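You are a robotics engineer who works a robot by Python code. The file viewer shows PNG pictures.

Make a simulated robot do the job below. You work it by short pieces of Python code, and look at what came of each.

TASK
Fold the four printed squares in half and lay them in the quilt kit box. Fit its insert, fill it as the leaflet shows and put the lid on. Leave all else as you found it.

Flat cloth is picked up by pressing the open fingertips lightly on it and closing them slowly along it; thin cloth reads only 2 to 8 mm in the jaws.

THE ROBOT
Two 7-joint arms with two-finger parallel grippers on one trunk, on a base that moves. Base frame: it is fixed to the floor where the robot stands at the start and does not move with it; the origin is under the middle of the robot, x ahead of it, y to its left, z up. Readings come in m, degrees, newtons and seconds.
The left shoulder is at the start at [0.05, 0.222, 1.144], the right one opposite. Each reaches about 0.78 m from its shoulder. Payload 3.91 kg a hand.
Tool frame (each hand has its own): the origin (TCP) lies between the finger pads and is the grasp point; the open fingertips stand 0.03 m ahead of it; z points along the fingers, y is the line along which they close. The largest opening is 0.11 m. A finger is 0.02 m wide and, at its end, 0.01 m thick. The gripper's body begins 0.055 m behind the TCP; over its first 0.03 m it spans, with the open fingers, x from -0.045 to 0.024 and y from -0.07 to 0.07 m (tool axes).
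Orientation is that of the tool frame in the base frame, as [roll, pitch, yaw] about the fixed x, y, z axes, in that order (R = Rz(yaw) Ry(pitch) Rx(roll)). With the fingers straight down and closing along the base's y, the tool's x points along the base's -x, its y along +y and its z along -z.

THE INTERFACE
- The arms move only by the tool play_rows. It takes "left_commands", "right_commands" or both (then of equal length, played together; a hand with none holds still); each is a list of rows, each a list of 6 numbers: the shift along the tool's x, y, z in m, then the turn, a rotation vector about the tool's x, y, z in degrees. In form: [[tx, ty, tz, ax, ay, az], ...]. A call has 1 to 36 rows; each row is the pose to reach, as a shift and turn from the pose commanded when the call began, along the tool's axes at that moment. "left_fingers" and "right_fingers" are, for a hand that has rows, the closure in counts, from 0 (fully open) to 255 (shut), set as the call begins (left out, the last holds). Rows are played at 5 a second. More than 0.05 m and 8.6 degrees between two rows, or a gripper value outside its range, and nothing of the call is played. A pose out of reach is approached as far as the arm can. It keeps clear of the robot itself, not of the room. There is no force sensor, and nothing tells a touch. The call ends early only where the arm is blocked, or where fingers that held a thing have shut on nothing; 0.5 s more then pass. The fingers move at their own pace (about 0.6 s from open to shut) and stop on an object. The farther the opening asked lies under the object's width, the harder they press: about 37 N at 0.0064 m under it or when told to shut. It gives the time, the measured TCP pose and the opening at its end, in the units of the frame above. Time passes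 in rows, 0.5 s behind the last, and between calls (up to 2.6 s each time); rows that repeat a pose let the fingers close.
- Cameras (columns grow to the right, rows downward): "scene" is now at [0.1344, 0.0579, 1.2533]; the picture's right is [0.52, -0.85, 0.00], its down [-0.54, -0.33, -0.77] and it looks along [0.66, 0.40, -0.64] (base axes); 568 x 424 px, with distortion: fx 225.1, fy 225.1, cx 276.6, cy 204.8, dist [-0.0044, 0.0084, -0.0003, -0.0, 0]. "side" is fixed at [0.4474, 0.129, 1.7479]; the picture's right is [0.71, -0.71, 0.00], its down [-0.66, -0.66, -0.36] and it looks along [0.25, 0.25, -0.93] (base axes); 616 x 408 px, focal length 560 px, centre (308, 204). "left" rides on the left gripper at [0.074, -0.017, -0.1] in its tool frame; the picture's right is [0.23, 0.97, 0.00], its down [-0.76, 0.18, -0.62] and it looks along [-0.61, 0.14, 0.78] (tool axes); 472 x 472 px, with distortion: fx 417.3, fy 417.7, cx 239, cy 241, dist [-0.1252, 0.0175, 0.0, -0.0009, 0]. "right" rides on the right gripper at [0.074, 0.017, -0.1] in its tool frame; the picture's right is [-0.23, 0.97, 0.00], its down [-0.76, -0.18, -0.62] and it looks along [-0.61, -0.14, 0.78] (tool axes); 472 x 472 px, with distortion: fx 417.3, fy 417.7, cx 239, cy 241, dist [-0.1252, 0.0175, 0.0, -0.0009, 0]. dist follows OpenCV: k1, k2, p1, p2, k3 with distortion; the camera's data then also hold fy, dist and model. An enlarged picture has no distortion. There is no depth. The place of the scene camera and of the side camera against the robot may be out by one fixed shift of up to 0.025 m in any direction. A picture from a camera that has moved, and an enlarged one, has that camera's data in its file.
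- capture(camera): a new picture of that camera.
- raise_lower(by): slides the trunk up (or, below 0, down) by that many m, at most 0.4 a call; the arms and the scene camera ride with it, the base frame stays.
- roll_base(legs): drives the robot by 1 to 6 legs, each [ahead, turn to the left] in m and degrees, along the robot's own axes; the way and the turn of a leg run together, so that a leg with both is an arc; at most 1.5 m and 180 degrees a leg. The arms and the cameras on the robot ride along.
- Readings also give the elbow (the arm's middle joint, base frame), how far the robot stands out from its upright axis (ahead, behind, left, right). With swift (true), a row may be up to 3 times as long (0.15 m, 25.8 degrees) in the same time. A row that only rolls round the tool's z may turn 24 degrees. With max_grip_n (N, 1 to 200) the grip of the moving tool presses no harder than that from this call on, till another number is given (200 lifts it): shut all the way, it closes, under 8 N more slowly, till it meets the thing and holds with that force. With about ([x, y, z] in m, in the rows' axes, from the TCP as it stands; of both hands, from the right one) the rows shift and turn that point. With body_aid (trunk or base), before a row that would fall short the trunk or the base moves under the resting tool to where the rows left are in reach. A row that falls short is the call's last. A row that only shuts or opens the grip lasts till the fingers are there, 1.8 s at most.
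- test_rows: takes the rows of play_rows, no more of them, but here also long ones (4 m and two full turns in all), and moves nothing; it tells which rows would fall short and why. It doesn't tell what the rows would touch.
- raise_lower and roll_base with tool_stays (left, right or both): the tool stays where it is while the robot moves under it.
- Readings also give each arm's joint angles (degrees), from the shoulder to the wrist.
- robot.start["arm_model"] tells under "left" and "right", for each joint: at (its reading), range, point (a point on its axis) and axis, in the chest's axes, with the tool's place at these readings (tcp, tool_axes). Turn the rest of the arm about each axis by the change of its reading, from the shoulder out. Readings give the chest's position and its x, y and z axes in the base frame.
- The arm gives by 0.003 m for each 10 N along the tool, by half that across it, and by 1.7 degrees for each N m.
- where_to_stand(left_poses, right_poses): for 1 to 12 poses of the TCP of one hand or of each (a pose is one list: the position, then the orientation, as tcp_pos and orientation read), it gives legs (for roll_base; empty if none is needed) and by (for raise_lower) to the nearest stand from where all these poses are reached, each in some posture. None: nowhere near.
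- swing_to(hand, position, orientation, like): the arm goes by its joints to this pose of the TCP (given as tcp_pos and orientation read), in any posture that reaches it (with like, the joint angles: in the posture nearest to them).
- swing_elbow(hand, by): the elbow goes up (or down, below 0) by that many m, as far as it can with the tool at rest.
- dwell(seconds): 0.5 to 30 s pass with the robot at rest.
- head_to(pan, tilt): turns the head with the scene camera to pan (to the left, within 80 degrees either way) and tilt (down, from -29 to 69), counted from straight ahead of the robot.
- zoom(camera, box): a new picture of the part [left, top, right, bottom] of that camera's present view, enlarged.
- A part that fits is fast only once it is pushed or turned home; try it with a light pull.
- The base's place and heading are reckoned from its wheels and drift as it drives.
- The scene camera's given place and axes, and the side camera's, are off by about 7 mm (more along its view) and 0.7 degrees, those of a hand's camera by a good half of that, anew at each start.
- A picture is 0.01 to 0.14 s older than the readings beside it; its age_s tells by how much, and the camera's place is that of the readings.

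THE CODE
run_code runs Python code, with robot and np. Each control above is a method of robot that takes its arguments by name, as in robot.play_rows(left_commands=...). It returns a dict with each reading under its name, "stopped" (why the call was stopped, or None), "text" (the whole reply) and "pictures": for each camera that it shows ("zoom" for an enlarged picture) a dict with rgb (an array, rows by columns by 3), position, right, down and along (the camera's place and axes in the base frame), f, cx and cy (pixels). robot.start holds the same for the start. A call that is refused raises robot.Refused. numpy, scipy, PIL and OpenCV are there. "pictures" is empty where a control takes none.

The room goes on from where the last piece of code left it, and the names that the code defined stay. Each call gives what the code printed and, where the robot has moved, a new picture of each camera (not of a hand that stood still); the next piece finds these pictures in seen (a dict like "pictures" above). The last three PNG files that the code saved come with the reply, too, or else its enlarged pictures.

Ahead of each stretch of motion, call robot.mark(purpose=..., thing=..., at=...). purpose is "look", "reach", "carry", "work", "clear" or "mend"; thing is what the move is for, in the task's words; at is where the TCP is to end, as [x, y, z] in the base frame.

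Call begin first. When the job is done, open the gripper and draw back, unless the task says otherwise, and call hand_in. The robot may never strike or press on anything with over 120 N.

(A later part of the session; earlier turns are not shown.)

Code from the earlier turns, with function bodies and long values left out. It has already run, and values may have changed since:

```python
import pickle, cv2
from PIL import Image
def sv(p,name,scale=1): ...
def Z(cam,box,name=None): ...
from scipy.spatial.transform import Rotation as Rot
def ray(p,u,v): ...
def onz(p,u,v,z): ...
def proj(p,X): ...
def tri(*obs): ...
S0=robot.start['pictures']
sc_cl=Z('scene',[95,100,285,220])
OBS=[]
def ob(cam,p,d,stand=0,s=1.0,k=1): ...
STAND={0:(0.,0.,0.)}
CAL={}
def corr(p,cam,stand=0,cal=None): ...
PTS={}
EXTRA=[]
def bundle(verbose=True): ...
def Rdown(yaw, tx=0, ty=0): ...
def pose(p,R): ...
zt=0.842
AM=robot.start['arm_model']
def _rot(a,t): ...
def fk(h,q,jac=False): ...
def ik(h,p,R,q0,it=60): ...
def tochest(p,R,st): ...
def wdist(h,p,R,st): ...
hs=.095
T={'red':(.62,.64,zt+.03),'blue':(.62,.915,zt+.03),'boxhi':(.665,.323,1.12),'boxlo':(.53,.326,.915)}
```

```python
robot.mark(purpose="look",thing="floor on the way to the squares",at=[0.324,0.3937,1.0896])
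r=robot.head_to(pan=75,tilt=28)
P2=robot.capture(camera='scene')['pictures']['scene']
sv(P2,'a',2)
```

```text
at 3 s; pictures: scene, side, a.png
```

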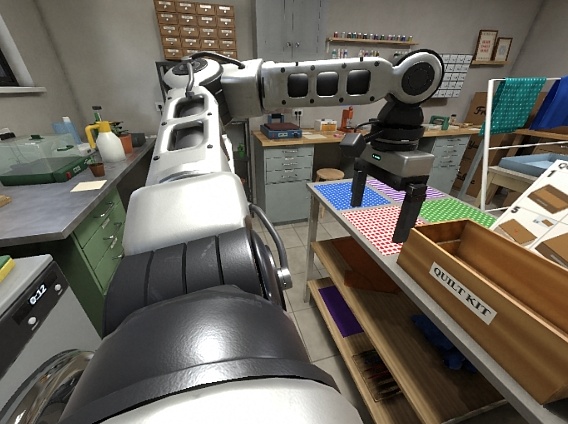

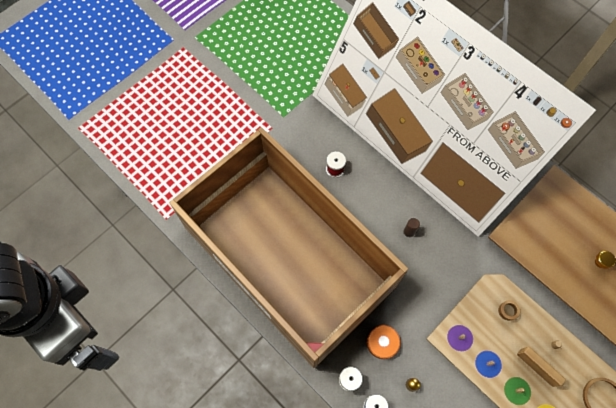

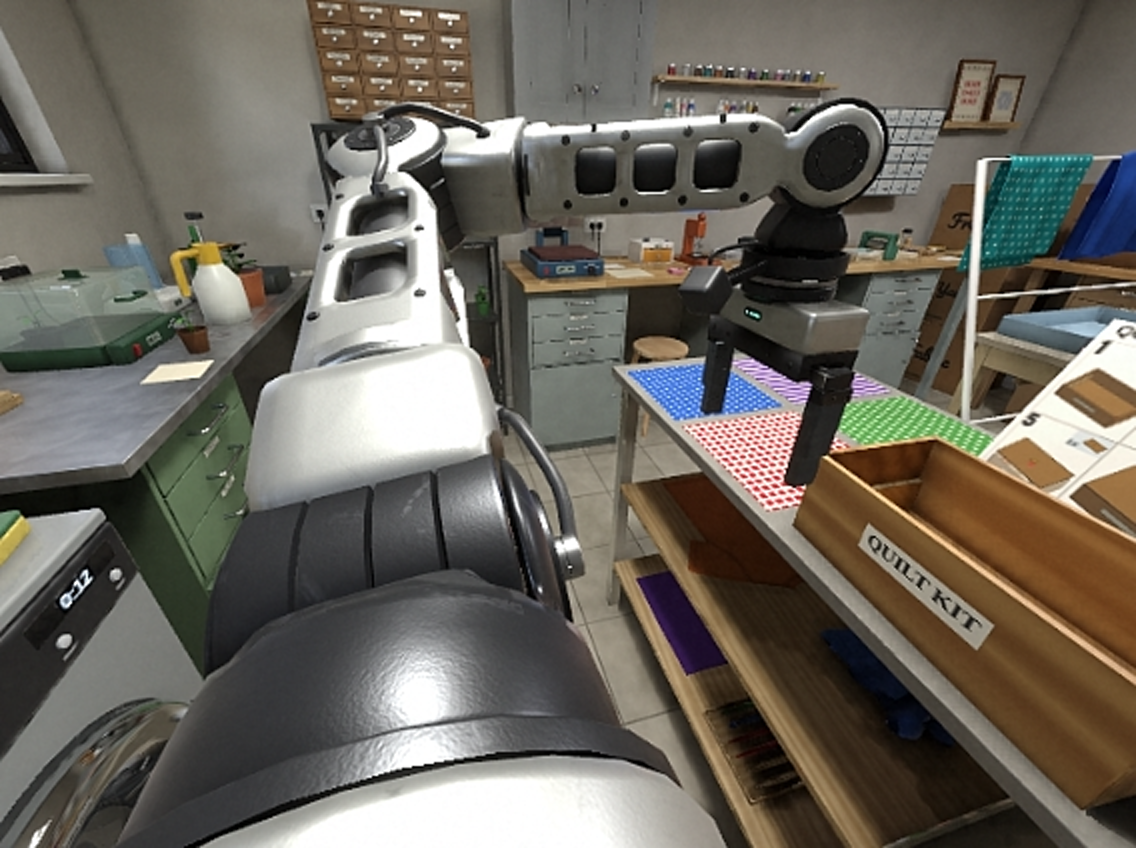

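```python
q=corr(P2,'scene')
for n,uv,zs_ in [('wm corner',(103,511),(.85,.9)),('wm edge',(0,630),(.85,.9)),('counter corner',(128,468),(.85,.9,.95)),('counter far',(310,278),(.85,.9)),('wm low',(203,678),(0,.3)),('sponge',(25,520),(.88,)),('bottle',(228,322),(.9,))]:
    print(n,[onz(q,uv[0]/2,uv[1]/2,z) for z in zs_])
```

```text
wm corner [array([-0.41  ,  0.7442,  0.85  ]), array([-0.3529,  0.6693,  0.9   ])]
wm edge [array([-0.3991,  0.5539,  0.85  ]), array([-0.3433,  0.5015,  0.9   ])]
counter corner [array([-0.4334,  0.8561,  0.85  ]), array([-0.3735,  0.7679,  0.9   ]), array([-0.3137,  0.6798,  0.95  ])]
counter far [array([-0.45  ,  2.3382,  0.85  ]), array([-0.3882,  2.0746,  0.9   ])]
wm low [array([-0.6882,  1.1069,  0.    ]), array([-0.5089,  0.8721,  0.3   ])]
sponge [array([-0.4577,  0.7041,  0.88  ])]
bottle [array([-0.4878,  1.5088,  0.9   ])]
at 3 s; pictures: none, as the robot has not moved
```

```python
robot.mark(purpose="reach",thing="red printed square",at=[0.55,0.85,1.09])
r=robot.roll_base(legs=[[0.2513,90],[0.36,0],[0,-100]])
print(r['text'])
r=robot.head_to(pan=8,tilt=38)
LAST=r
```

```text
clock: 13.3
left_tcp_pos: [0.5377, 0.837, 1.0892]
left_orientation: [179.9, 0.0, 168.5]
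left_width: 0.11
left_joint angles: [7.0, 111.4, 6.2, 114.5, 114.9, -92.9, 25.0]
left_elbow: [0.296, 0.993, 1.257]
right_tcp_pos: [0.5421, 0.465, 1.0529]
right_orientation: [180.0, 0.0, 168.4]
right_width: 0.11
right_joint angles: [100.4, 8.9, -83.7, 89.2, -79.8, 97.9, -98.3]
right_elbow: [0.427, 0.204, 1.2]
trunk travel left (down, up): [-0.386, 0.096]
robot x, y, heading: [0.141, 0.5156, -11.4]
stands out: [0.45, 0.29, 0.57, 0.3]
chest position: [0.1413, 0.5158, 1.1442]
chest axes: [[0.9798, -0.1998, 0.0001], [0.1998, 0.9798, -0.0001], [0.0, 0.0001, 1.0]]
head pan, tilt: [75.0, 28.0]
cut short: leg 1
at 15 s; pictures: scene, right, left, side
```

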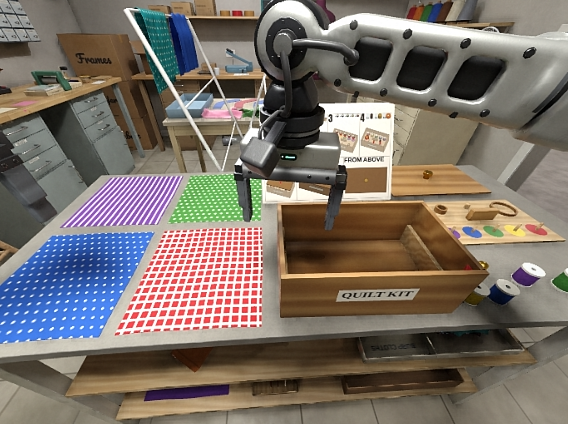

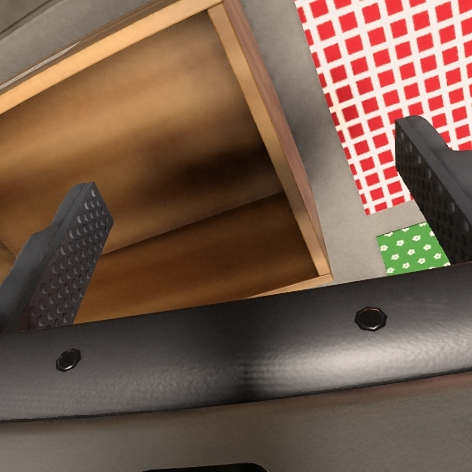

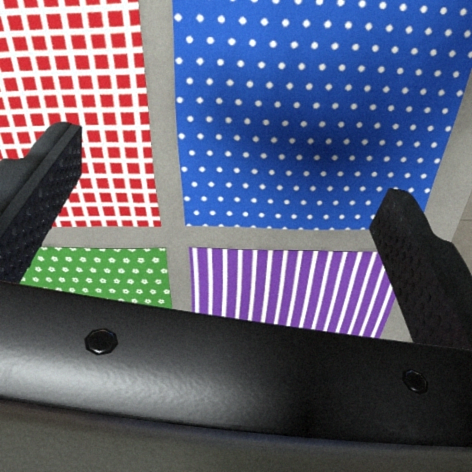

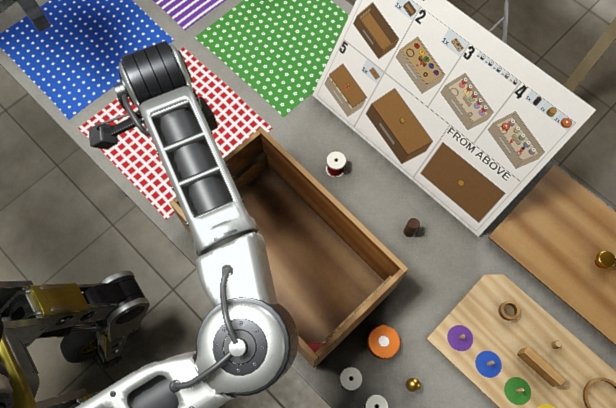

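```python
A1=dict(seen)
s1a=Z('scene',[40,160,280,340],'a')
s1b=Z('scene',[260,180,500,330],'b')
sv(A1['left'],'l',2);sv(A1['right'],'r',2)
Image.fromarray(np.hstack([np.array(Image.open('l.png')),np.array(Image.open('r.png'))])).save('c.png')
import os;os.remove('l.png');os.remove('r.png')
print(onz(corr(A1['side'],'side'),148,297,.25),onz(corr(A1['side'],'side'),110,274,.25))
```

```text
[0.3512 0.6407 0.25  ] [0.3184 0.7628 0.25  ]
at 15 s; pictures: a.png, b.png, c.png
```

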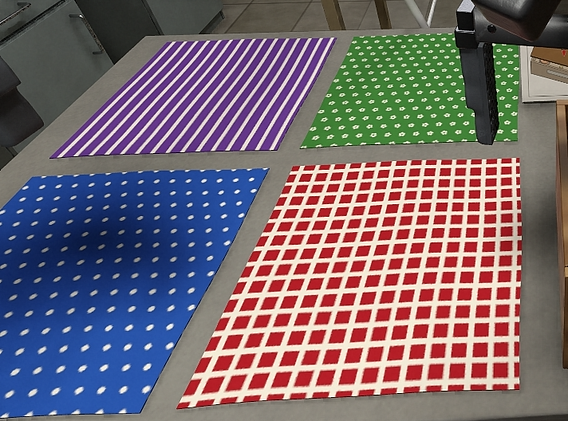

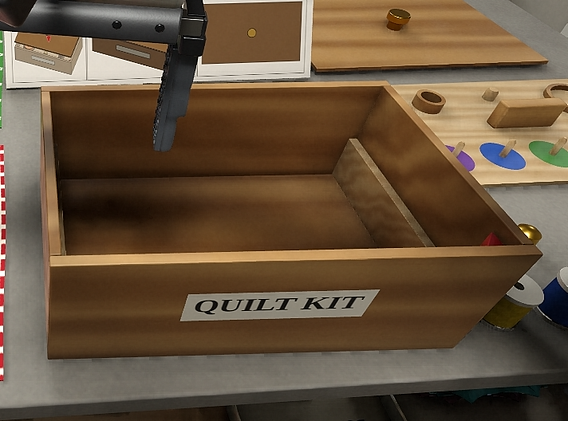

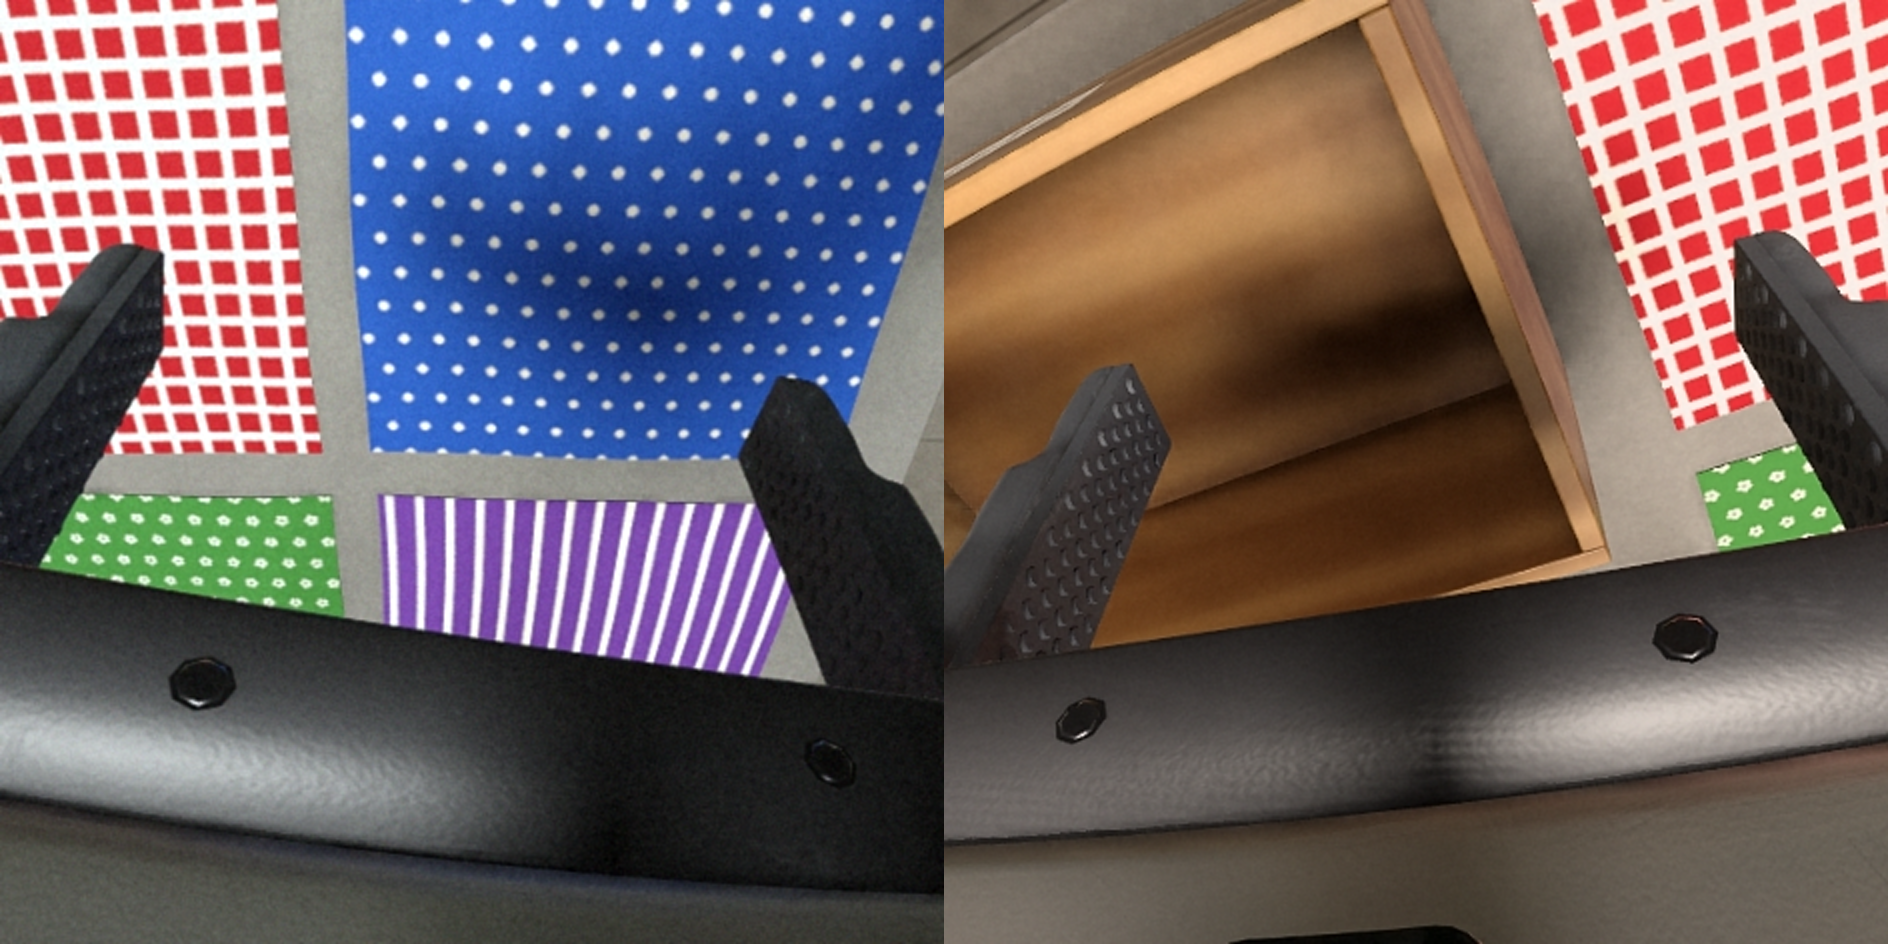

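```python
STAND[1]=(0.141,0.5156,-11.4)
ob('scene',s1a,dict(redFL=(176,408),redFR=(520,389),redBR=(521,158),redBL=(292,166),blueFR=(140,412),blueBR=(269,168),blueBL=(32,177),greenFL=(300,147),greenFR=(518,140),greenBL=(354,37),purFR=(277,150),purFL=(50,158),purBR=(336,37),purBL=(168,41)),stand=1,s=1.5)
ob('scene',s1b,dict(bFL=(49,256),bBL=(41,87),bBR=(387,84),bFR=(542,252),bFL0=(47,359),bFR0=(453,347),lTL=(187,294),lTR=(380,289),lBL=(179,321),lBR=(360,316),ledgeRBi=(349,138),ledgeRB0=(332,174),knob=(398,14),lidFL=(316,68)),stand=1,s=1.5)
ob('left',A1['left'],dict(redBL=(322,453),blueBR=(371,451),greenFL=(332,496),purFR=(379,494)),stand=1,k=2,s=.7)
ob('right',A1['right'],dict(redBR=(1677-944,431),greenFR=(1696-944,472),bBL=(1611-944,559),bFLi=(1358-944,16),bBLi=(1583-944,552)),stand=1,k=2,s=.7)
ob('side',S0['side'],dict(redBL=(365,94),redBR=(544,257),greenFR=(567,234),purFR=(367,59),lidFL=(977,472),knob=(1212,517),bFLi=(357,405),bBLi=(523,270)),k=2,s=.8)
ob('scene',sc_cl,dict(blueFL=(58,181),purFR=(338,149),purBR=(451,98),purBL=(345,73),greenBL=(463,102),redBL=(345,162)),s=2)
ob('scene',P2,dict(redFL=(684,424),redFR=(768,513),blueFL=(628,372),blueFR=(675,420),bFL=(822,458),bBL=(937,437),lTL=(867,524),lTR=(994,625),lBL=(859,546),lBR=(979,648)),k=2,s=.8)
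EXTRA.append(lambda P:[(P[n][2]-P['redFR'][2])/.001 for n in('redBL','redBR','blueBL','blueFL','greenFR','greenBL','purFR','purFL','purBR','purBL')]+[(P[n][2]-P['bFL'][2])/.0005 for n in('bFLi','bBLi')]+[(P['ledgeRBi'][0]-P['bBR'][0]+.007)/.002,(P['ledgeRB0'][0]-P['ledgeRBi'][0])/.001,(P['ledgeRB0'][1]-P['ledgeRBi'][1])/.001])
bundle()
def toW(p,stand):
    e=CAL.get(('st',stand),np.zeros(3));o=np.array([*STAND[stand][:2],0]);return Rot.from_euler('z',e[2]).apply(np.array(p)-o)+o+[e[0],e[1],0]
def toO(p,stand):
    e=CAL.get(('st',stand),np.zeros(3));o=np.array([*STAND[stand][:2],0]);return Rot.from_euler('z',-e[2]).apply(np.array(p)-o-[e[0],e[1],0])+o
```

```text
scene [ 0.0006  0.0007 -0.003   0.0037 -0.0029 -0.0035]
side [-0.0029  0.0013 -0.0001 -0.005  -0.0001  0.0012]
left [-0.0011 -0.0002 -0.002  -0.0015 -0.0028  0.0016]
right [ 0.0001  0.0019 -0.0046 -0.0008  0.0004 -0.0038]
shift [ 0.0004 -0.0025 -0.0065]
('st', 1) [ 0.0236  0.0016 -0.0026]
bBL [0.6906 0.4749 0.9633]
bBLi [0.6835 0.4674 0.9632]
bBR [0.6811 0.1636 0.963 ]
bFL [0.5122 0.4812 0.9632]
bFL0 [0.5082 0.4816 0.8441]
bFLi [0.5165 0.4732 0.9631]
bFR [0.5001 0.1692 0.9632]
bFR0 [0.5002 0.1682 0.8442]
blue [0.5226 0.0664 0.8818]
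blueBL [0.7412 1.0318 0.8464]
blueBR [0.7409 0.7855 0.8466]
blueFL [0.4981 1.0353 0.8465]
blueFR [0.4939 0.7863 0.8465]
green [ 0.5391 -0.0832  0.8818]
greenBL [1.0184 0.7601 0.8463]
greenFL [0.7727 0.7621 0.8458]
greenFR [0.7704 0.515  0.8464]
iC1 [0.7972 0.0752 0.8467]
iNL [0.6552 0.0748 0.8447]
knob [ 0.9435 -0.0435  0.8764]
lBL [0.5048 0.3901 0.8956]
lBR [0.5009 0.2617 0.8961]
lTL [0.5046 0.3901 0.9293]
lTR [0.5002 0.262  0.9298]
ledgeRB0 [0.674  0.1798 0.8518]
ledgeRBi [0.6741 0.1798 0.9013]
lidFL [0.8512 0.112  0.855 ]
purBL [1.0221 1.0332 0.8464]
purBR [1.0206 0.7873 0.8463]
purFL [0.7705 1.0331 0.8464]
purFR [0.7688 0.7882 0.847 ]
purple [ 0.5551 -0.0164  0.8818]
redBL [0.7422 0.7601 0.8466]
redBR [0.7417 0.5123 0.8469]
redFL [0.495  0.7611 0.8466]
redFR [0.4936 0.514  0.8464]
tape [0.602  0.1195 0.8623]
tipL1 [0.3251 0.3348 1.0585]
tipL2 [0.3238 0.4541 1.0602]
tipR [ 0.4012 -0.03    1.0217]
yellow [0.5248 0.1188 0.8818]
  res side tipL1 [-22.4  10. ]
  res scene bFL [0.2 4.4]
  res scene bFL [-1.  -2.7]
cost 51.46251981547966
at 15 s; pictures: none, as the robot has not moved
```

```python
from scipy.interpolate import PchipInterpolator
ST=1
def rd(r):
    global LAST;LAST=r
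def meas(h,r=None):
    r=r or LAST;return np.array(r[h+'_tcp_pos'],float),Rot.from_euler('xyz',r[h+'_orientation'],degrees=True)
def eyaw(): return Rot.from_euler('z',CAL.get(('st',ST),np.zeros(3))[2])
def measW(h): p,R=meas(h);return toW(p,ST),eyaw()*R
CMD={h:meas(h) for h in('left','right')}   # odometry frame
def cmdW(h): return toW(CMD[h][0],ST),eyaw()*CMD[h][1]
def dense(h,wps,start=None):
    p0,R0=start or cmdW(h);P=[p0];Rs=[R0]
    for w in wps:
        if isinstance(w,tuple): p,R=w
        else: p,R=w,None
        P.append(np.array(p,float));Rs.append(R if R is not None else Rs[-1])
    return np.array(P),Rs
def plan(v=.035,w=7.5,ease=True,n=None,lin=False,starts=None,**hands):
    D={h:dense(h,wp,(starts or {}).get(h)) for h,wp in hands.items() if wp is not None}
    m=len(next(iter(D.values()))[0])
    seg=np.array([max(max(np.linalg.norm(P[i+1]-P[i])/v,np.degrees((Rs[i].inv()*Rs[i+1]).magnitude())/w) for P,Rs in D.values()) for i in range(m-1)])+1e-3
    T=np.r_[0,np.cumsum(seg)];N=n or max(1,int(np.ceil(T[-1]+(1.5 if ease and T[-1]>1 else 0))))
    while True:
        if ease and N>3:
            sp=np.ones(N);sp[0]=.55;sp[-1]=.35;sp[-2]=.75
        else: sp=np.ones(N)
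        s=np.cumsum(sp)/sp.sum()*T[-1];s[-1]=T[-1];out={};ok=True
        for h,(P,Rs) in D.items():
            pp=np.stack([np.interp(s,T,P[:,k]) for k in range(3)],1) if lin or m==2 else PchipInterpolator(T,P)(s)
            rr=[]
            for t in s:
                i=min(m-2,np.searchsorted(T,t,side='right')-1);f=(t-T[i])/(T[i+1]-T[i]);rr.append(Rs[i]*Rot.from_rotvec(f*(Rs[i].inv()*Rs[i+1]).as_rotvec()))
            out[h]=list(zip(pp,rr));a=[(P[0],Rs[0])]+out[h]
            for (p1,R1),(p2,R2) in zip(a,a[1:]):
                if np.linalg.norm(p2-p1)>.049 or np.degrees((R1.inv()*R2).magnitude())>8.4: ok=False
        if ok: return out
        N+=1
def rows(h,seq):
    p0,R0=CMD[h];return [[float(x) for x in np.r_[R0.inv().apply(toO(p,ST)-p0),(R0.inv()*eyaw().inv()*R).as_rotvec(degrees=True)]] for p,R in seq]
def cnt(wd): return int(round(np.clip(255*(1-wd/.11),0,255)))
def test(pl):
    k=max(1,int(np.ceil(len(next(iter(pl.values())))/36)))
    r=robot.test_rows(**{h+'_commands':rows(h,s[::-1][::k][::-1]) for h,s in pl.items()});print(r['text'])
def status():
    for h in('left','right'):
        p,R=measW(h);pc,Rc=cmdW(h)
        print(' ',h,'W',p,'err',((p-pc)*1000).round(1),'rot',(Rc.inv()*R).as_rotvec(degrees=True).round(1),'w',LAST[h+'_width'],'q',LAST[h+'_joint angles'],'elb z',LAST[h+'_elbow'][2])
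    print('  t',LAST['clock'],'chest z',LAST['chest position'][2],'stopped',LAST['stopped'])
def play(pl,lf=None,rf=None,quiet=False,**kw):
    N=len(next(iter(pl.values())))
    for i in range(0,N,36):
        a={h+'_commands':rows(h,s[i:i+36]) for h,s in pl.items()}
        if lf is not None: a['left_fingers']=cnt(lf)
        if rf is not None: a['right_fingers']=cnt(rf)
        r=robot.play_rows(**a,**kw);rd(r)
        for h,s in pl.items(): p,R=s[i:i+36][-1];CMD[h]=(toO(p,ST),eyaw().inv()*R)
        if r['stopped']:
            print('STOPPED',r['text']);status();raise RuntimeError('stopped')
    if not quiet: status()
    return r
def mark(purpose,thing,at): robot.mark(purpose=purpose,thing=thing,at=[float(x) for x in toO(at,ST)])
def cap(cam): return robot.capture(camera=cam)['pictures'][cam]
def C(p,cam): return corr(p,cam,ST)
def side_by_side(name,*ps,scale=1):
    ims=[(p['rgb'] if isinstance(p,dict) else p) for p in ps];H=max(i.shape[0] for i in ims)
    sv(np.hstack([np.pad(i,((0,H-i.shape[0]),(0,0),(0,0))) for i in ims]),name,scale)
ZT=0.844
RY=Rdown(90)
xc=.618;yc=.637;hs=.097
pl=plan(left=[([xc-.01,yc+hs+.01,1.0],Rdown(105)),([xc,yc+hs,ZT+.07],RY)],right=[([xc-.005,yc-hs+.005,1.0],Rdown(105)),([xc,yc-hs,ZT+.07],RY)])
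print(len(pl['left']));test(pl)
# the whole way to the box
pl2=plan(left=[([xc-.01,yc+hs+.01,1.0],Rdown(105)),([xc,yc+hs,ZT+.03],RY),[xc,yc+hs,1.12],[.665,.32+hs,1.12],[.665,.32+hs,1.0],[.53,.324+hs,.915]],right=[([xc-.005,yc-hs+.005,1.0],Rdown(105)),([xc,yc-hs,ZT+.03],RY),[xc,yc-hs,1.12],[.665,.32-hs,1.12],[.665,.32-hs,1.0],[.53,.324-hs,.915]])
print(len(pl2['left']));test(pl2)
```

```text
13
every row is in reach
40
left hand would fall short: row 13, 14, 15, 16, 17, 18, 19, 20 (row 13: joint 1, 2 at its end (1 is at the shoulder); short by 0.005 m and 0.0 degrees; no clear posture reaches the last pose from here; it does with the base 0.1 m ahead and 0.0 to the left; it does with the tool turned by [0.0, -15.0, 0.0] degrees about the base axes; with body_aid the robot looks for a place from which the rows are in reach)
at 15 s; pictures: scene, side
```

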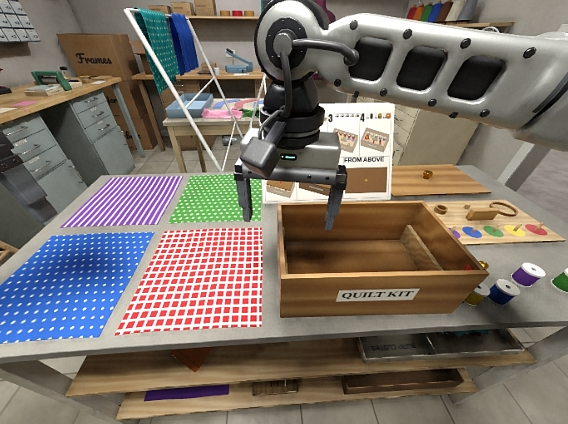

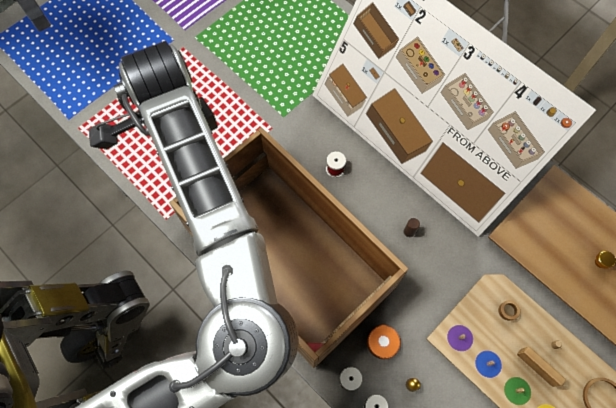

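```python
def stW():
    c=toW(LAST['chest position'],ST);return (c[0],c[1],LAST['robot x, y, heading'][2]+np.degrees(CAL.get(('st',ST),np.zeros(3))[2]),c[2])
rng=np.random.default_rng(0)
def sols(h,p,R,st=None,n=40):
    st=st or stW();pc,Rc=tochest(p,R,st);out=[];rg=AM[h]['rg']
    for i in range(n):
        q,e,el=ik(h,pc,Rc,rng.uniform(rg[:,0]*.8,rg[:,1]*.8),100)
        if e<1e-3: out.append((q,el,np.min(np.minimum(q-rg[:,0],rg[:,1]-q))))
    return sorted(out,key=lambda a:a[1][2])
for nm,p in dict(hover=[xc,yc+hs,ZT+.07],boxhi=[.665,.32+hs,1.12],boxlo=[.53,.324+hs,.915]).items():
    print(nm)
    for q,el,mg in sols('left',p,RY): print('  ',q.round(0),el.round(2),round(mg))
```

```text
hover
   [  36.   52.  -28.  112.   65. -113.  -41.] [ 0.18  0.45 -0.15] 2
   [  36.   52.  -28.  112. -115.  113.  139.] [ 0.18  0.45 -0.14] 2
   [  36.   52.  -28.  112.   65. -113.  -41.] [ 0.18  0.45 -0.14] 2
   [  36.   52.  -28.  112. -114.  113.  139.] [ 0.18  0.45 -0.14] 2
   [  36.   52.  -28.  112. -114.  112.  139.] [ 0.18  0.45 -0.14] 3
   [  42.   58.  -38.  112.   71. -106.  -38.] [ 0.18  0.47 -0.11] 9
   [ 90.  67. -98. 112.  87. -83. -34.] [ 0.18  0.49 -0.  ] 32
   [  98.   67. -108.  112.   89.  -79.  -34.] [0.19 0.49 0.01] 32
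   [ 110.   64. -122.  112.   93.  -74.  -34.] [0.19 0.48 0.04] 25
   [-64. 118.  50. 112.  95. -70. -34.] [0.19 0.48 0.06] 2
   [-64. 118.  50. 112. -85.  70. 146.] [0.19 0.48 0.06] 2
   [ 127.   56. -145.  112.  -79.   62.  145.] [0.2  0.46 0.09] 2
   [ 127.   56. -145.  112.  101.  -62.  -35.] [0.2  0.46 0.09] 2
   [-50. 126.  30. 112. 104. -59. -36.] [0.2  0.46 0.1 ] 16
   [-48. 128.  27. 112. -74.  57. 143.] [0.21 0.45 0.11] 18
   [-47. 130.  24. 112. -72.  54. 142.] [0.21 0.44 0.12] 17
   [-41. 145.  10. 112. -56.  40. 133.] [0.23 0.39 0.17] 2
   [-41. 145.   9. 112. -56.  40. 133.] [0.23 0.39 0.17] 2
boxhi
   [  99.    1.  -69.   56.   85. -113.  -23.] [0.34 0.21 0.05] 2
   [  99.    1.  -69.   56.   85. -113.  -23.] [0.34 0.21 0.05] 2
   [  99.    1.  -69.   56.   85. -113.  -23.] [0.34 0.21 0.05] 2
   [ 99.   1. -69.  56. -95. 113. 157.] [0.34 0.21 0.05] 2
   [ 99.   1. -69.  56. -95. 113. 157.] [0.34 0.21 0.05] 2
   [ 99.   1. -69.  56. -95. 113. 157.] [0.34 0.21 0.05] 2
   [  99.    1.  -69.   56.   86. -113.  -23.] [0.34 0.21 0.06] 2
   [  99.    1.  -69.   56.   86. -113.  -23.] [0.34 0.21 0.06] 2
   [101.   2. -73.  56. -90. 110. 157.] [0.34 0.21 0.07] 5
   [105.   3. -81.  56. -83. 107. 157.] [0.34 0.22 0.08] 8
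   [ 106.    3.  -82.   56.   98. -106.  -23.] [0.34 0.22 0.08] 9
   [ 112.    3.  -93.   56.  109. -100.  -25.] [0.33 0.22 0.11] 15
   [112.   3. -94.  56. -71. 100. 155.] [0.33 0.22 0.11] 15
   [114.   3. -98.  56. 114. -98. -26.] [0.32 0.22 0.12] 17
   [ 115.    3. -101.   56.  117.  -96.  -26.] [0.32 0.22 0.12] 19
   [ 117.    2. -103.   56.  119.  -95.  -27.] [0.32 0.21 0.13] 20
   [ 124.   -0. -118.   56.  -47.   89.  149.] [0.3  0.2  0.16] 23
   [ 128.   -3. -127.   56.  142.  -86.  -35.] [0.29 0.19 0.17] 20
boxlo
   [  60.    7.  -65.   99.   62. -113.    1.] [ 0.31  0.24 -0.14] 2
   [  60.    7.  -65.   99.   62. -112.    2.] [ 0.31  0.24 -0.14] 3
   [  62.    8.  -67.   99.   64. -111.    3.] [ 0.32  0.25 -0.13] 4
   [  64.    9.  -69.   99.   66. -109.    3.] [ 0.32  0.25 -0.13] 6
   [  67.   10.  -72.   99.   68. -106.    5.] [ 0.32  0.25 -0.11] 9
   [  68.   10.  -74.   99.   70. -105.    5.] [ 0.33  0.26 -0.11] 10
   [ 74.  11. -80.  99.  76. -99.   7.] [ 0.34  0.26 -0.08] 16
   [ 85.  12. -92.  99.  85. -88.   9.] [ 0.34  0.27 -0.03] 27
   [ 91.  12. -98.  99.  89. -82.   9.] [0.35 0.26 0.  ] 33
   [ 121.   -2. -131.   99.  123.  -49.   -1.] [0.31 0.19 0.14] 16
at 15 s; pictures: none, as the robot has not moved
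```

```python
def fromchest(p,st=None):
    st=st or stW();return Rot.from_euler('z',st[2],degrees=True).apply(p)+[st[0],st[1],st[3]]
tp=np.array([xc-.01,yc+hs+.02,1.03])
q1,e,el=ik('left',*tochest(tp,RY,stW()),[100,65,-100,112,88,-85,-34]);print(q1,e,el)
q0=np.array(LAST['left_joint angles'])
for f in np.linspace(0,1,7):
    p,R,J,Pn=fk('left',q0+f*(q1-q0),True);print(fromchest(p),R[:,2],fromchest(Pn[3]))
```

```text
[107.7326  70.7696 -95.9461 112.4643  99.5446 -97.7507 -36.4182] 0.00010840764130672988 [0.1619 0.4967 0.0336]
[0.5615 0.8383 1.0898] [ 0.0007  0.0023 -1.    ] [0.3197 0.9943 1.2569]
[0.557  0.8564 1.068 ] [ 0.0197 -0.0891 -0.9958] [0.3053 1.0102 1.2179]
[0.5598 0.8508 1.0433] [ 0.0239 -0.1733 -0.9846] [0.3105 1.0166 1.1798]
[0.5693 0.8278 1.0244] [ 0.0119 -0.2228 -0.9748] [0.3323 1.0139 1.1517]
[0.5819 0.7971 1.0158] [-0.0076 -0.216  -0.9764] [0.364  1.004  1.1405]
[0.5949 0.7694 1.0179] [-0.0168 -0.1412 -0.9898] [0.3972 0.989  1.1494]
[0.6079 0.754  1.03  ] [ 0.0001 -0.     -1.    ] [0.4229 0.9715 1.1778]
at 15 s; pictures: none, as the robot has not moved
```

```python
def swing(h,p,R,like):
    po=toO(p,ST);Ro=eyaw().inv()*R
    r=robot.swing_to(hand=h,position=[float(x) for x in po],orientation=[float(x) for x in Ro.as_euler('xyz',degrees=True)],like=[float(x) for x in like]);rd(r)
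    CMD[h]=(po,Ro);status()
    if r['stopped']: print(r['text']);raise RuntimeError('stopped')
mark('reach','red printed square',[xc,yc+hs,ZT+.07])
swing('left',tp,RY,q1)
A2L=cap('left')
pl=plan(left=[([xc-.003,yc+hs+.012,.985],RY),([xc,yc+hs,ZT+.07],RY)],right=[([xc-.005,yc-hs+.003,1.0],Rdown(100)),([xc,yc-hs,ZT+.07],RY)])
test(pl)
play(pl,lf=.05,rf=.05)
sv(A2L,'a')
```

```text
left W [0.608  0.7539 1.0298] err [-0.  -0.1 -0.2] rot [0.1 0.1 0. ] w 0.11 q [104.1, 70.9, -91.5, 112.4, 98.9, -99.4, -36.2] elb z 1.171
  right W [0.5656 0.4653 1.0531] err [ 0.1 -0.1  0.2] rot [ 0.  -0.   0.1] w 0.11 q [101.0, 8.9, -84.2, 89.1, -79.2, 97.6, -98.4] elb z 1.201
  t 18.6 chest z 1.1427 stopped None
every row is in reach
  left W [0.6175 0.7336 0.9141] err [-0.5 -0.4  0.1] rot [ 0.1  0.2 -0.1] w 0.0499 q [91.2, 67.3, -99.3, 111.8, 87.4, -82.4, -33.7] elb z 1.144
  right W [0.6184 0.5401 0.9137] err [ 0.4  0.1 -0.3] rot [-0.2 -0.1  0.2] w 0.0499 q [89.8, -9.4, -98.4, 64.7, -86.8, 82.4, -27.6] elb z 1.141
  t 21.9 chest z 1.1447 stopped None
at 22 s; pictures: scene, right, left, side, a.png
```

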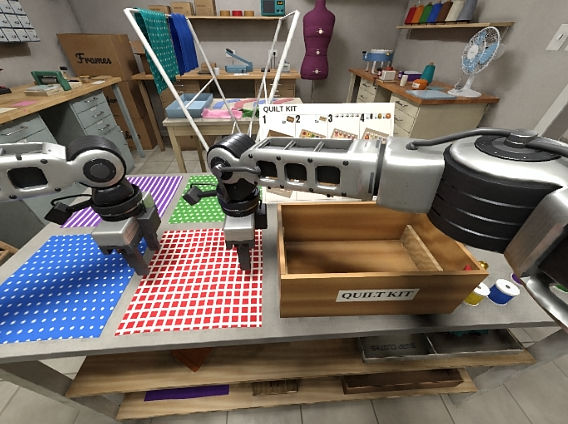

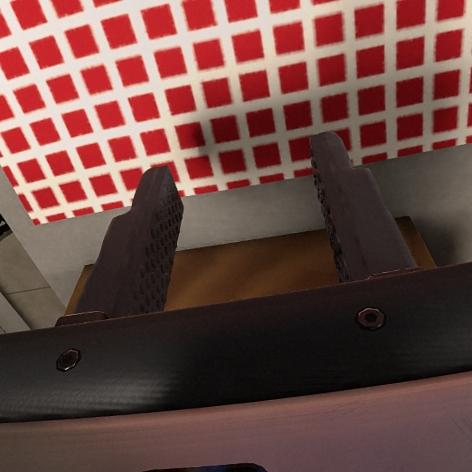

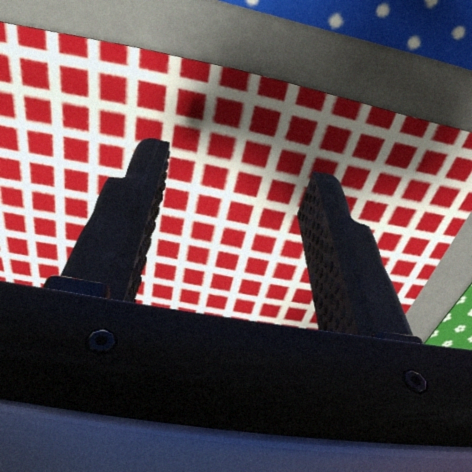

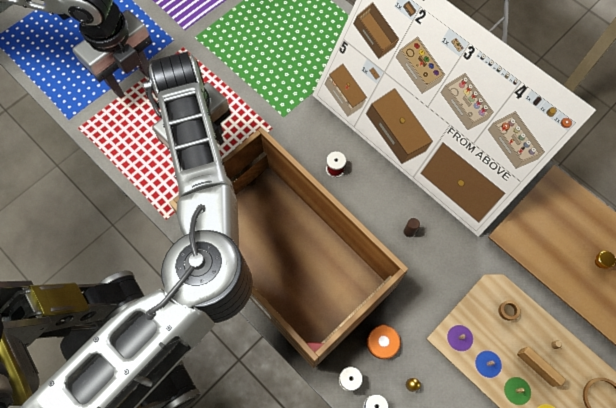

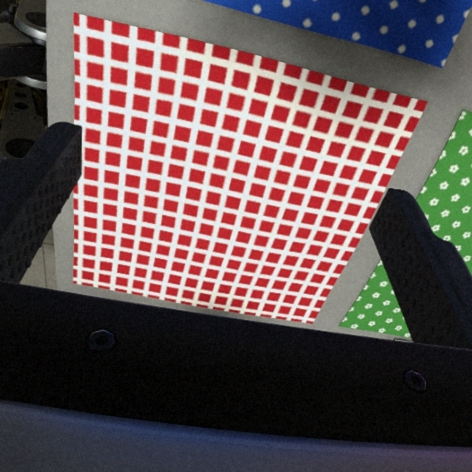

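```python
A2=dict(seen)
ob('left',A2L,dict(redFL=(73,13),redBL=(427,100),redFR=(73,284),redBR=(313,324),blueBR=(443,68),greenFL=(464,109),greenFR=(339,326)),stand=1,s=.8)
ob('right',A2['right'],dict(redFR=(34,225),bFL0=(84,264),bBL0=(410,216)),stand=1,s=.8)
OBS[:]=[o for o in OBS if not(o[0]=='side' and o[3]=='tipL1')]
EXTRA.append(lambda P:[(P['bBL0'][2]-P['bFL0'][2])/.0005])
bundle(False)
for k in CAL: print(k,CAL[k])
for n in('redFL','redBL','redFR','redBR','bFL','bFL0','bBL','bBL0','bFR','bBR'): print(n,PTS[n])
status()
def ortho(p,cam,x0,x1,y0,y1,z,res=.001,stand=None):
    q=corr(p,cam,ST if stand is None else stand);xs=np.arange(x1,x0,-res);ys=np.arange(y1,y0,-res)
    X,Y=np.meshgrid(xs,ys,indexing='ij');P=np.stack([X.ravel(),Y.ravel(),np.full(X.size,z)],1)
    uv=proj(q,P);c=(P-q['position']);dz=c@q['along'];bad=(dz<=0)|(np.linalg.norm(c,axis=1)>2.2*dz);uv[bad]=-99
    im=cv2.remap(p['rgb'],uv[:,0].reshape(X.shape).astype('f4'),uv[:,1].reshape(X.shape).astype('f4'),cv2.INTER_CUBIC)
    st_=.05 if res>.0006 else .02 if res>.0003 else .01
    for x in np.arange(np.ceil(x0/st_)*st_,x1,st_):
        v=int(round((x1-x)/res));cv2.line(im,(0,v),(8,v),(255,255,0),1);cv2.putText(im,'%.2f'%x,(9,v+4),0,.38,(255,255,0),1)
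        for y in np.arange(np.ceil(y0/st_)*st_,y1,st_):
            u=int(round((y1-y)/res));cv2.drawMarker(im,(u,v),(0,255,255),0,5,1)
    for y in np.arange(np.ceil(y0/st_)*st_,y1,st_):
        u=int(round((y1-y)/res));cv2.putText(im,'%.2f'%y,(u-14,12),0,.38,(255,255,0),1)
    return im
side_by_side('a',ortho(A2L,'left',.47,.79,.48,.80,.846,.0007),ortho(A2['left'],'left',.47,.79,.48,.80,.846,.0007),ortho(A2['right'],'right',.47,.79,.48,.80,.846,.0007))
```

```text
res scene bFL [0.4 4.6]
  res scene bFL [-1.1 -2.6]
cost 53.40156987304984
scene [ 0.0007  0.0013 -0.0006  0.0027 -0.0023 -0.0033]
side [-0.0001 -0.0026 -0.0024 -0.0013  0.0011  0.0012]
left [ 0.0007 -0.0011 -0.0023 -0.0041  0.0013 -0.0004]
right [-0.0021  0.0029 -0.0043  0.     -0.     -0.0046]
shift [-0.0032 -0.0049 -0.0036]
('st', 1) [ 0.0268  0.0098 -0.0026]
redFL [0.4992 0.7716 0.8396]
redBL [0.7508 0.7705 0.8395]
redFR [0.4984 0.5204 0.8393]
redBR [0.7504 0.5184 0.8396]
bFL [0.5166 0.4863 0.9588]
bFL0 [0.5124 0.4869 0.8376]
bBL [0.6983 0.48   0.9588]
bBL0 [0.6984 0.4783 0.8376]
bFR [0.5041 0.169  0.9588]
bBR [0.688  0.1633 0.9586]
  left W [0.6208 0.7417 0.9141] err [-0.5 -0.4  0.1] rot [ 0.1  0.2 -0.1] w 0.0499 q [91.2, 67.3, -99.3, 111.8, 87.4, -82.4, -33.7] elb z 1.144
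  right W [0.6217 0.5482 0.9137] err [ 0.4  0.1 -0.3] rot [-0.2 -0.1  0.2] w 0.0499 q [89.8, -9.4, -98.4, 64.7, -86.8, 82.4, -27.6] elb z 1.141
  t 21.9 chest z 1.1447 stopped None
at 22 s; pictures: a.png
```

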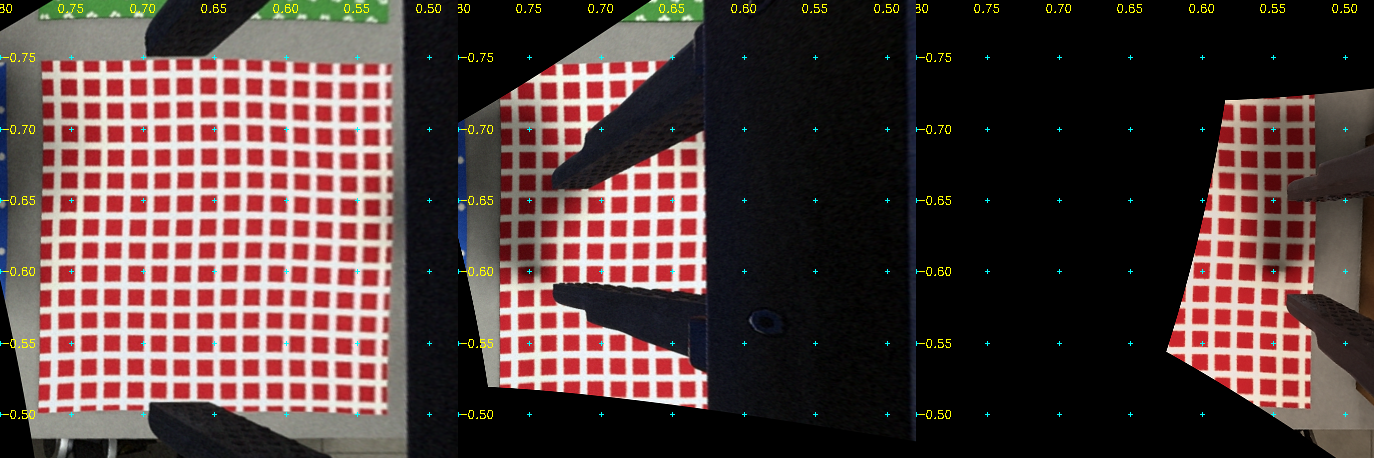

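```python
xc,yc,hs=.6247,.645,.097
mark('reach','red printed square',[xc,yc+hs,.868])
pl=plan(v=.015,left=[([xc,yc+hs,.885],RY),[xc,yc+hs,.869]],right=[([xc,yc-hs,.885],RY),[xc,yc-hs,.869]])
play(pl)
```

```text
left W [0.6245 0.7414 0.8715] err [-0.2 -0.6  2.5] rot [-0.1  0.2 -0.1] w 0.0497 q [85.7, 65.5, -101.0, 109.0, 83.2, -76.6, -33.9] elb z 1.13
  right W [0.6242 0.548  0.8715] err [-0.5  0.   2.5] rot [-0.2 -0.1  0.1] w 0.0499 q [85.3, -10.6, -101.3, 61.4, -89.3, 78.7, -29.1] elb z 1.117
  t 23.2 chest z 1.1449 stopped None
at 23 s; pictures: scene, right, left, side
```

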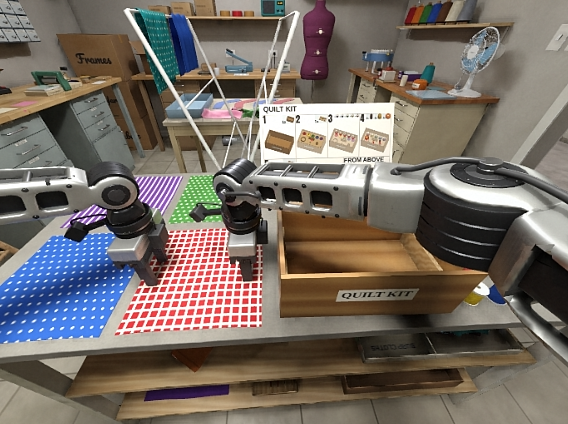

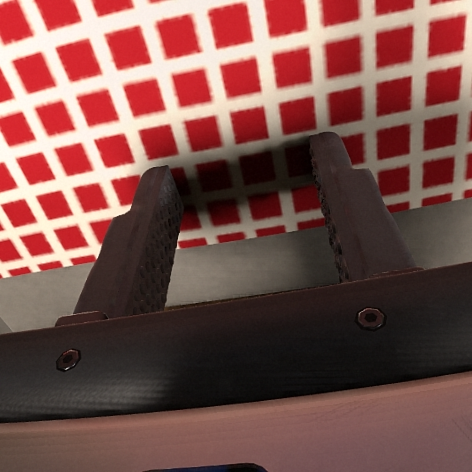

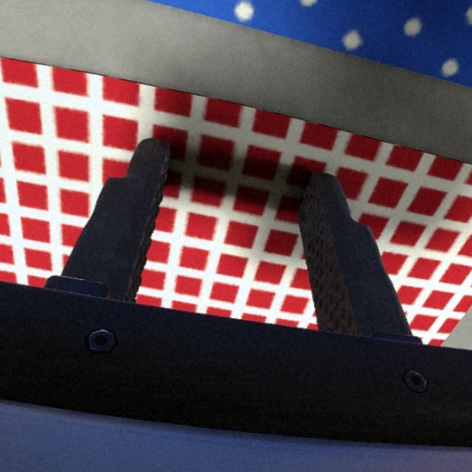

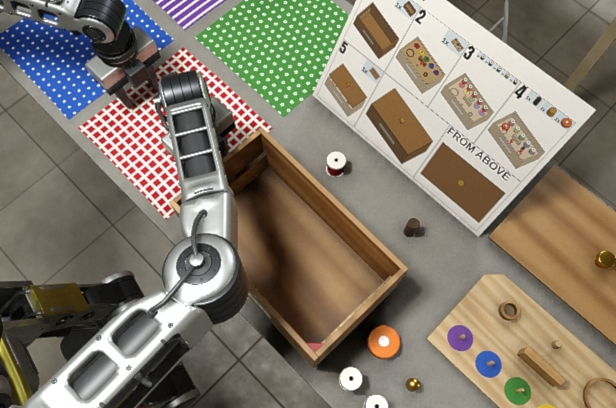

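```python
def hold(n,*hs_): return {h:[cmdW(h)]*n for h in hs_}
mark('work','red printed square',[xc,yc+hs,.869])
play(hold(6,'left','right'),lf=0,rf=0,max_grip_n=25)
```

```text
left W [0.6247 0.7414 0.8716] err [-0.  -0.6  2.6] rot [-0.4  0.1  0.1] w 0.0023 q [85.6, 65.7, -100.9, 109.2, 82.9, -76.5, -33.9] elb z 1.13
  right W [0.6243 0.5483 0.8715] err [-0.4  0.3  2.5] rot [-0.2 -0.   0. ] w 0.0023 q [85.3, -10.6, -101.2, 61.5, -89.2, 78.6, -29.2] elb z 1.117
  t 26.4 chest z 1.1447 stopped None
at 26 s; pictures: scene, right, left, side
```

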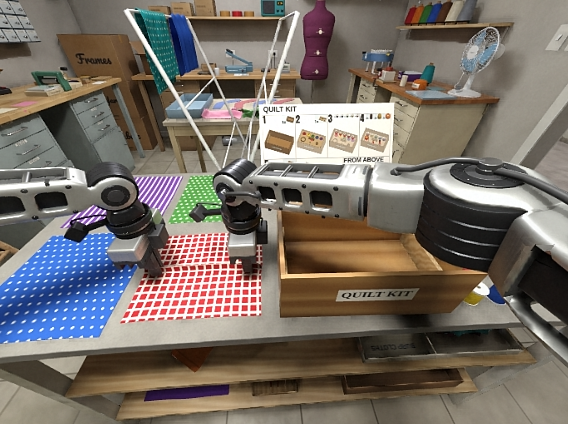

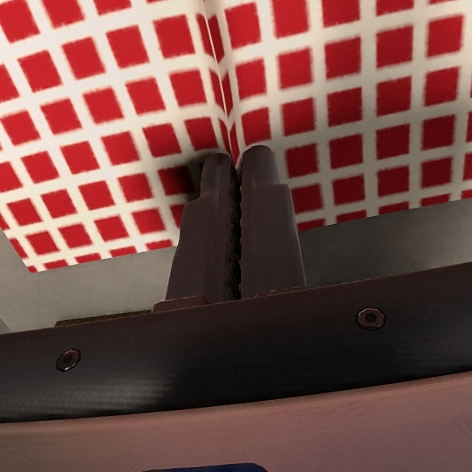

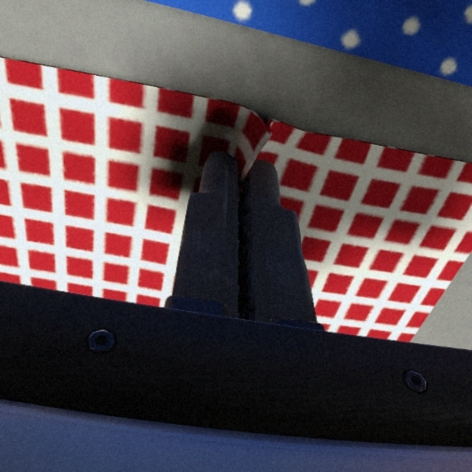

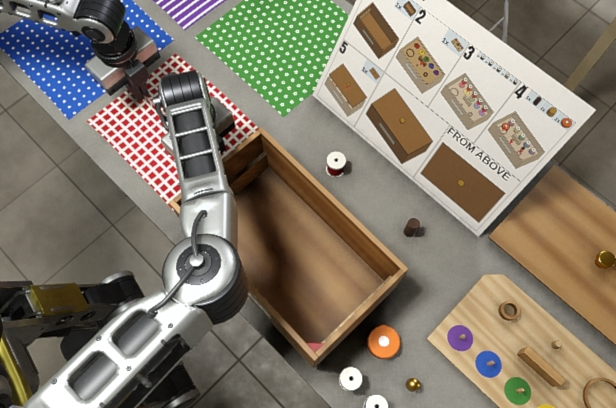

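```python
Z('scene',[105,210,285,335],'a');Z('left',[170,70,330,230],'b');Z('side',[80,40,280,220],'c')
```

```text
at 26 s; pictures: a.png, b.png, c.png
```

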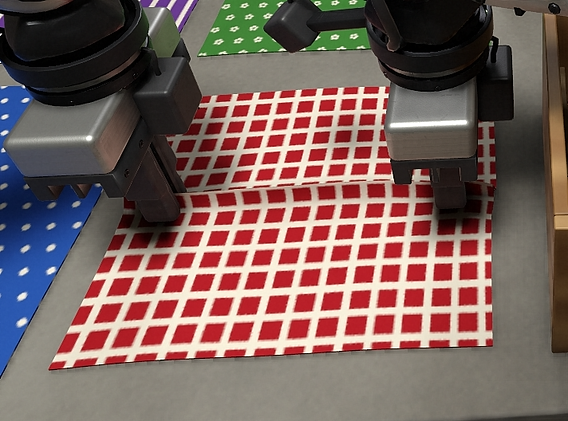

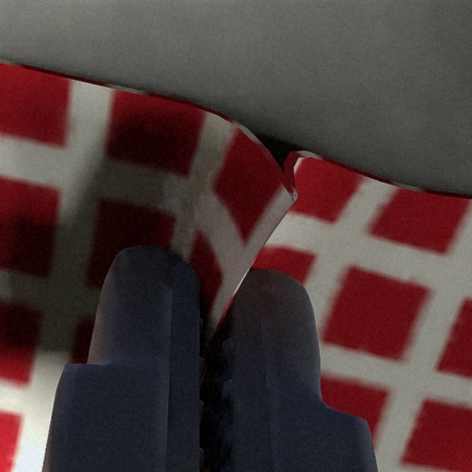

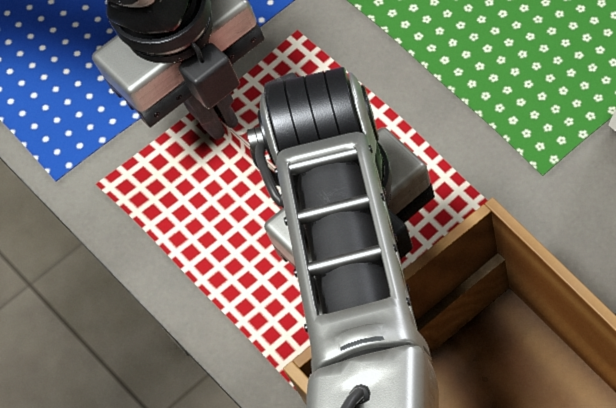

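```python
mark('work','red printed square',[xc,yc+hs,1.11])
pl=plan(v=.02,left=[[xc,yc+hs,1.11]],right=[[xc,yc-hs,1.11]])
play(pl)
Z('scene',[60,60,330,290],'a')
```

```text
left W [0.6243 0.7416 1.1098] err [-0.4 -0.4 -0.2] rot [0.1 0.1 0. ] w 0.0023 q [111.2, 62.4, -86.5, 103.2, 105.3, -109.2, -34.7] elb z 1.2
  right W [0.6245 0.5481 1.1098] err [-0.2  0.1 -0.2] rot [-0. -0.  0.] w 0.0023 q [108.9, -12.2, -84.9, 53.9, -75.5, 101.4, -33.2] elb z 1.238
  t 29.5 chest z 1.1431 stopped None
at 30 s; pictures: scene, right, left, side, a.png
```

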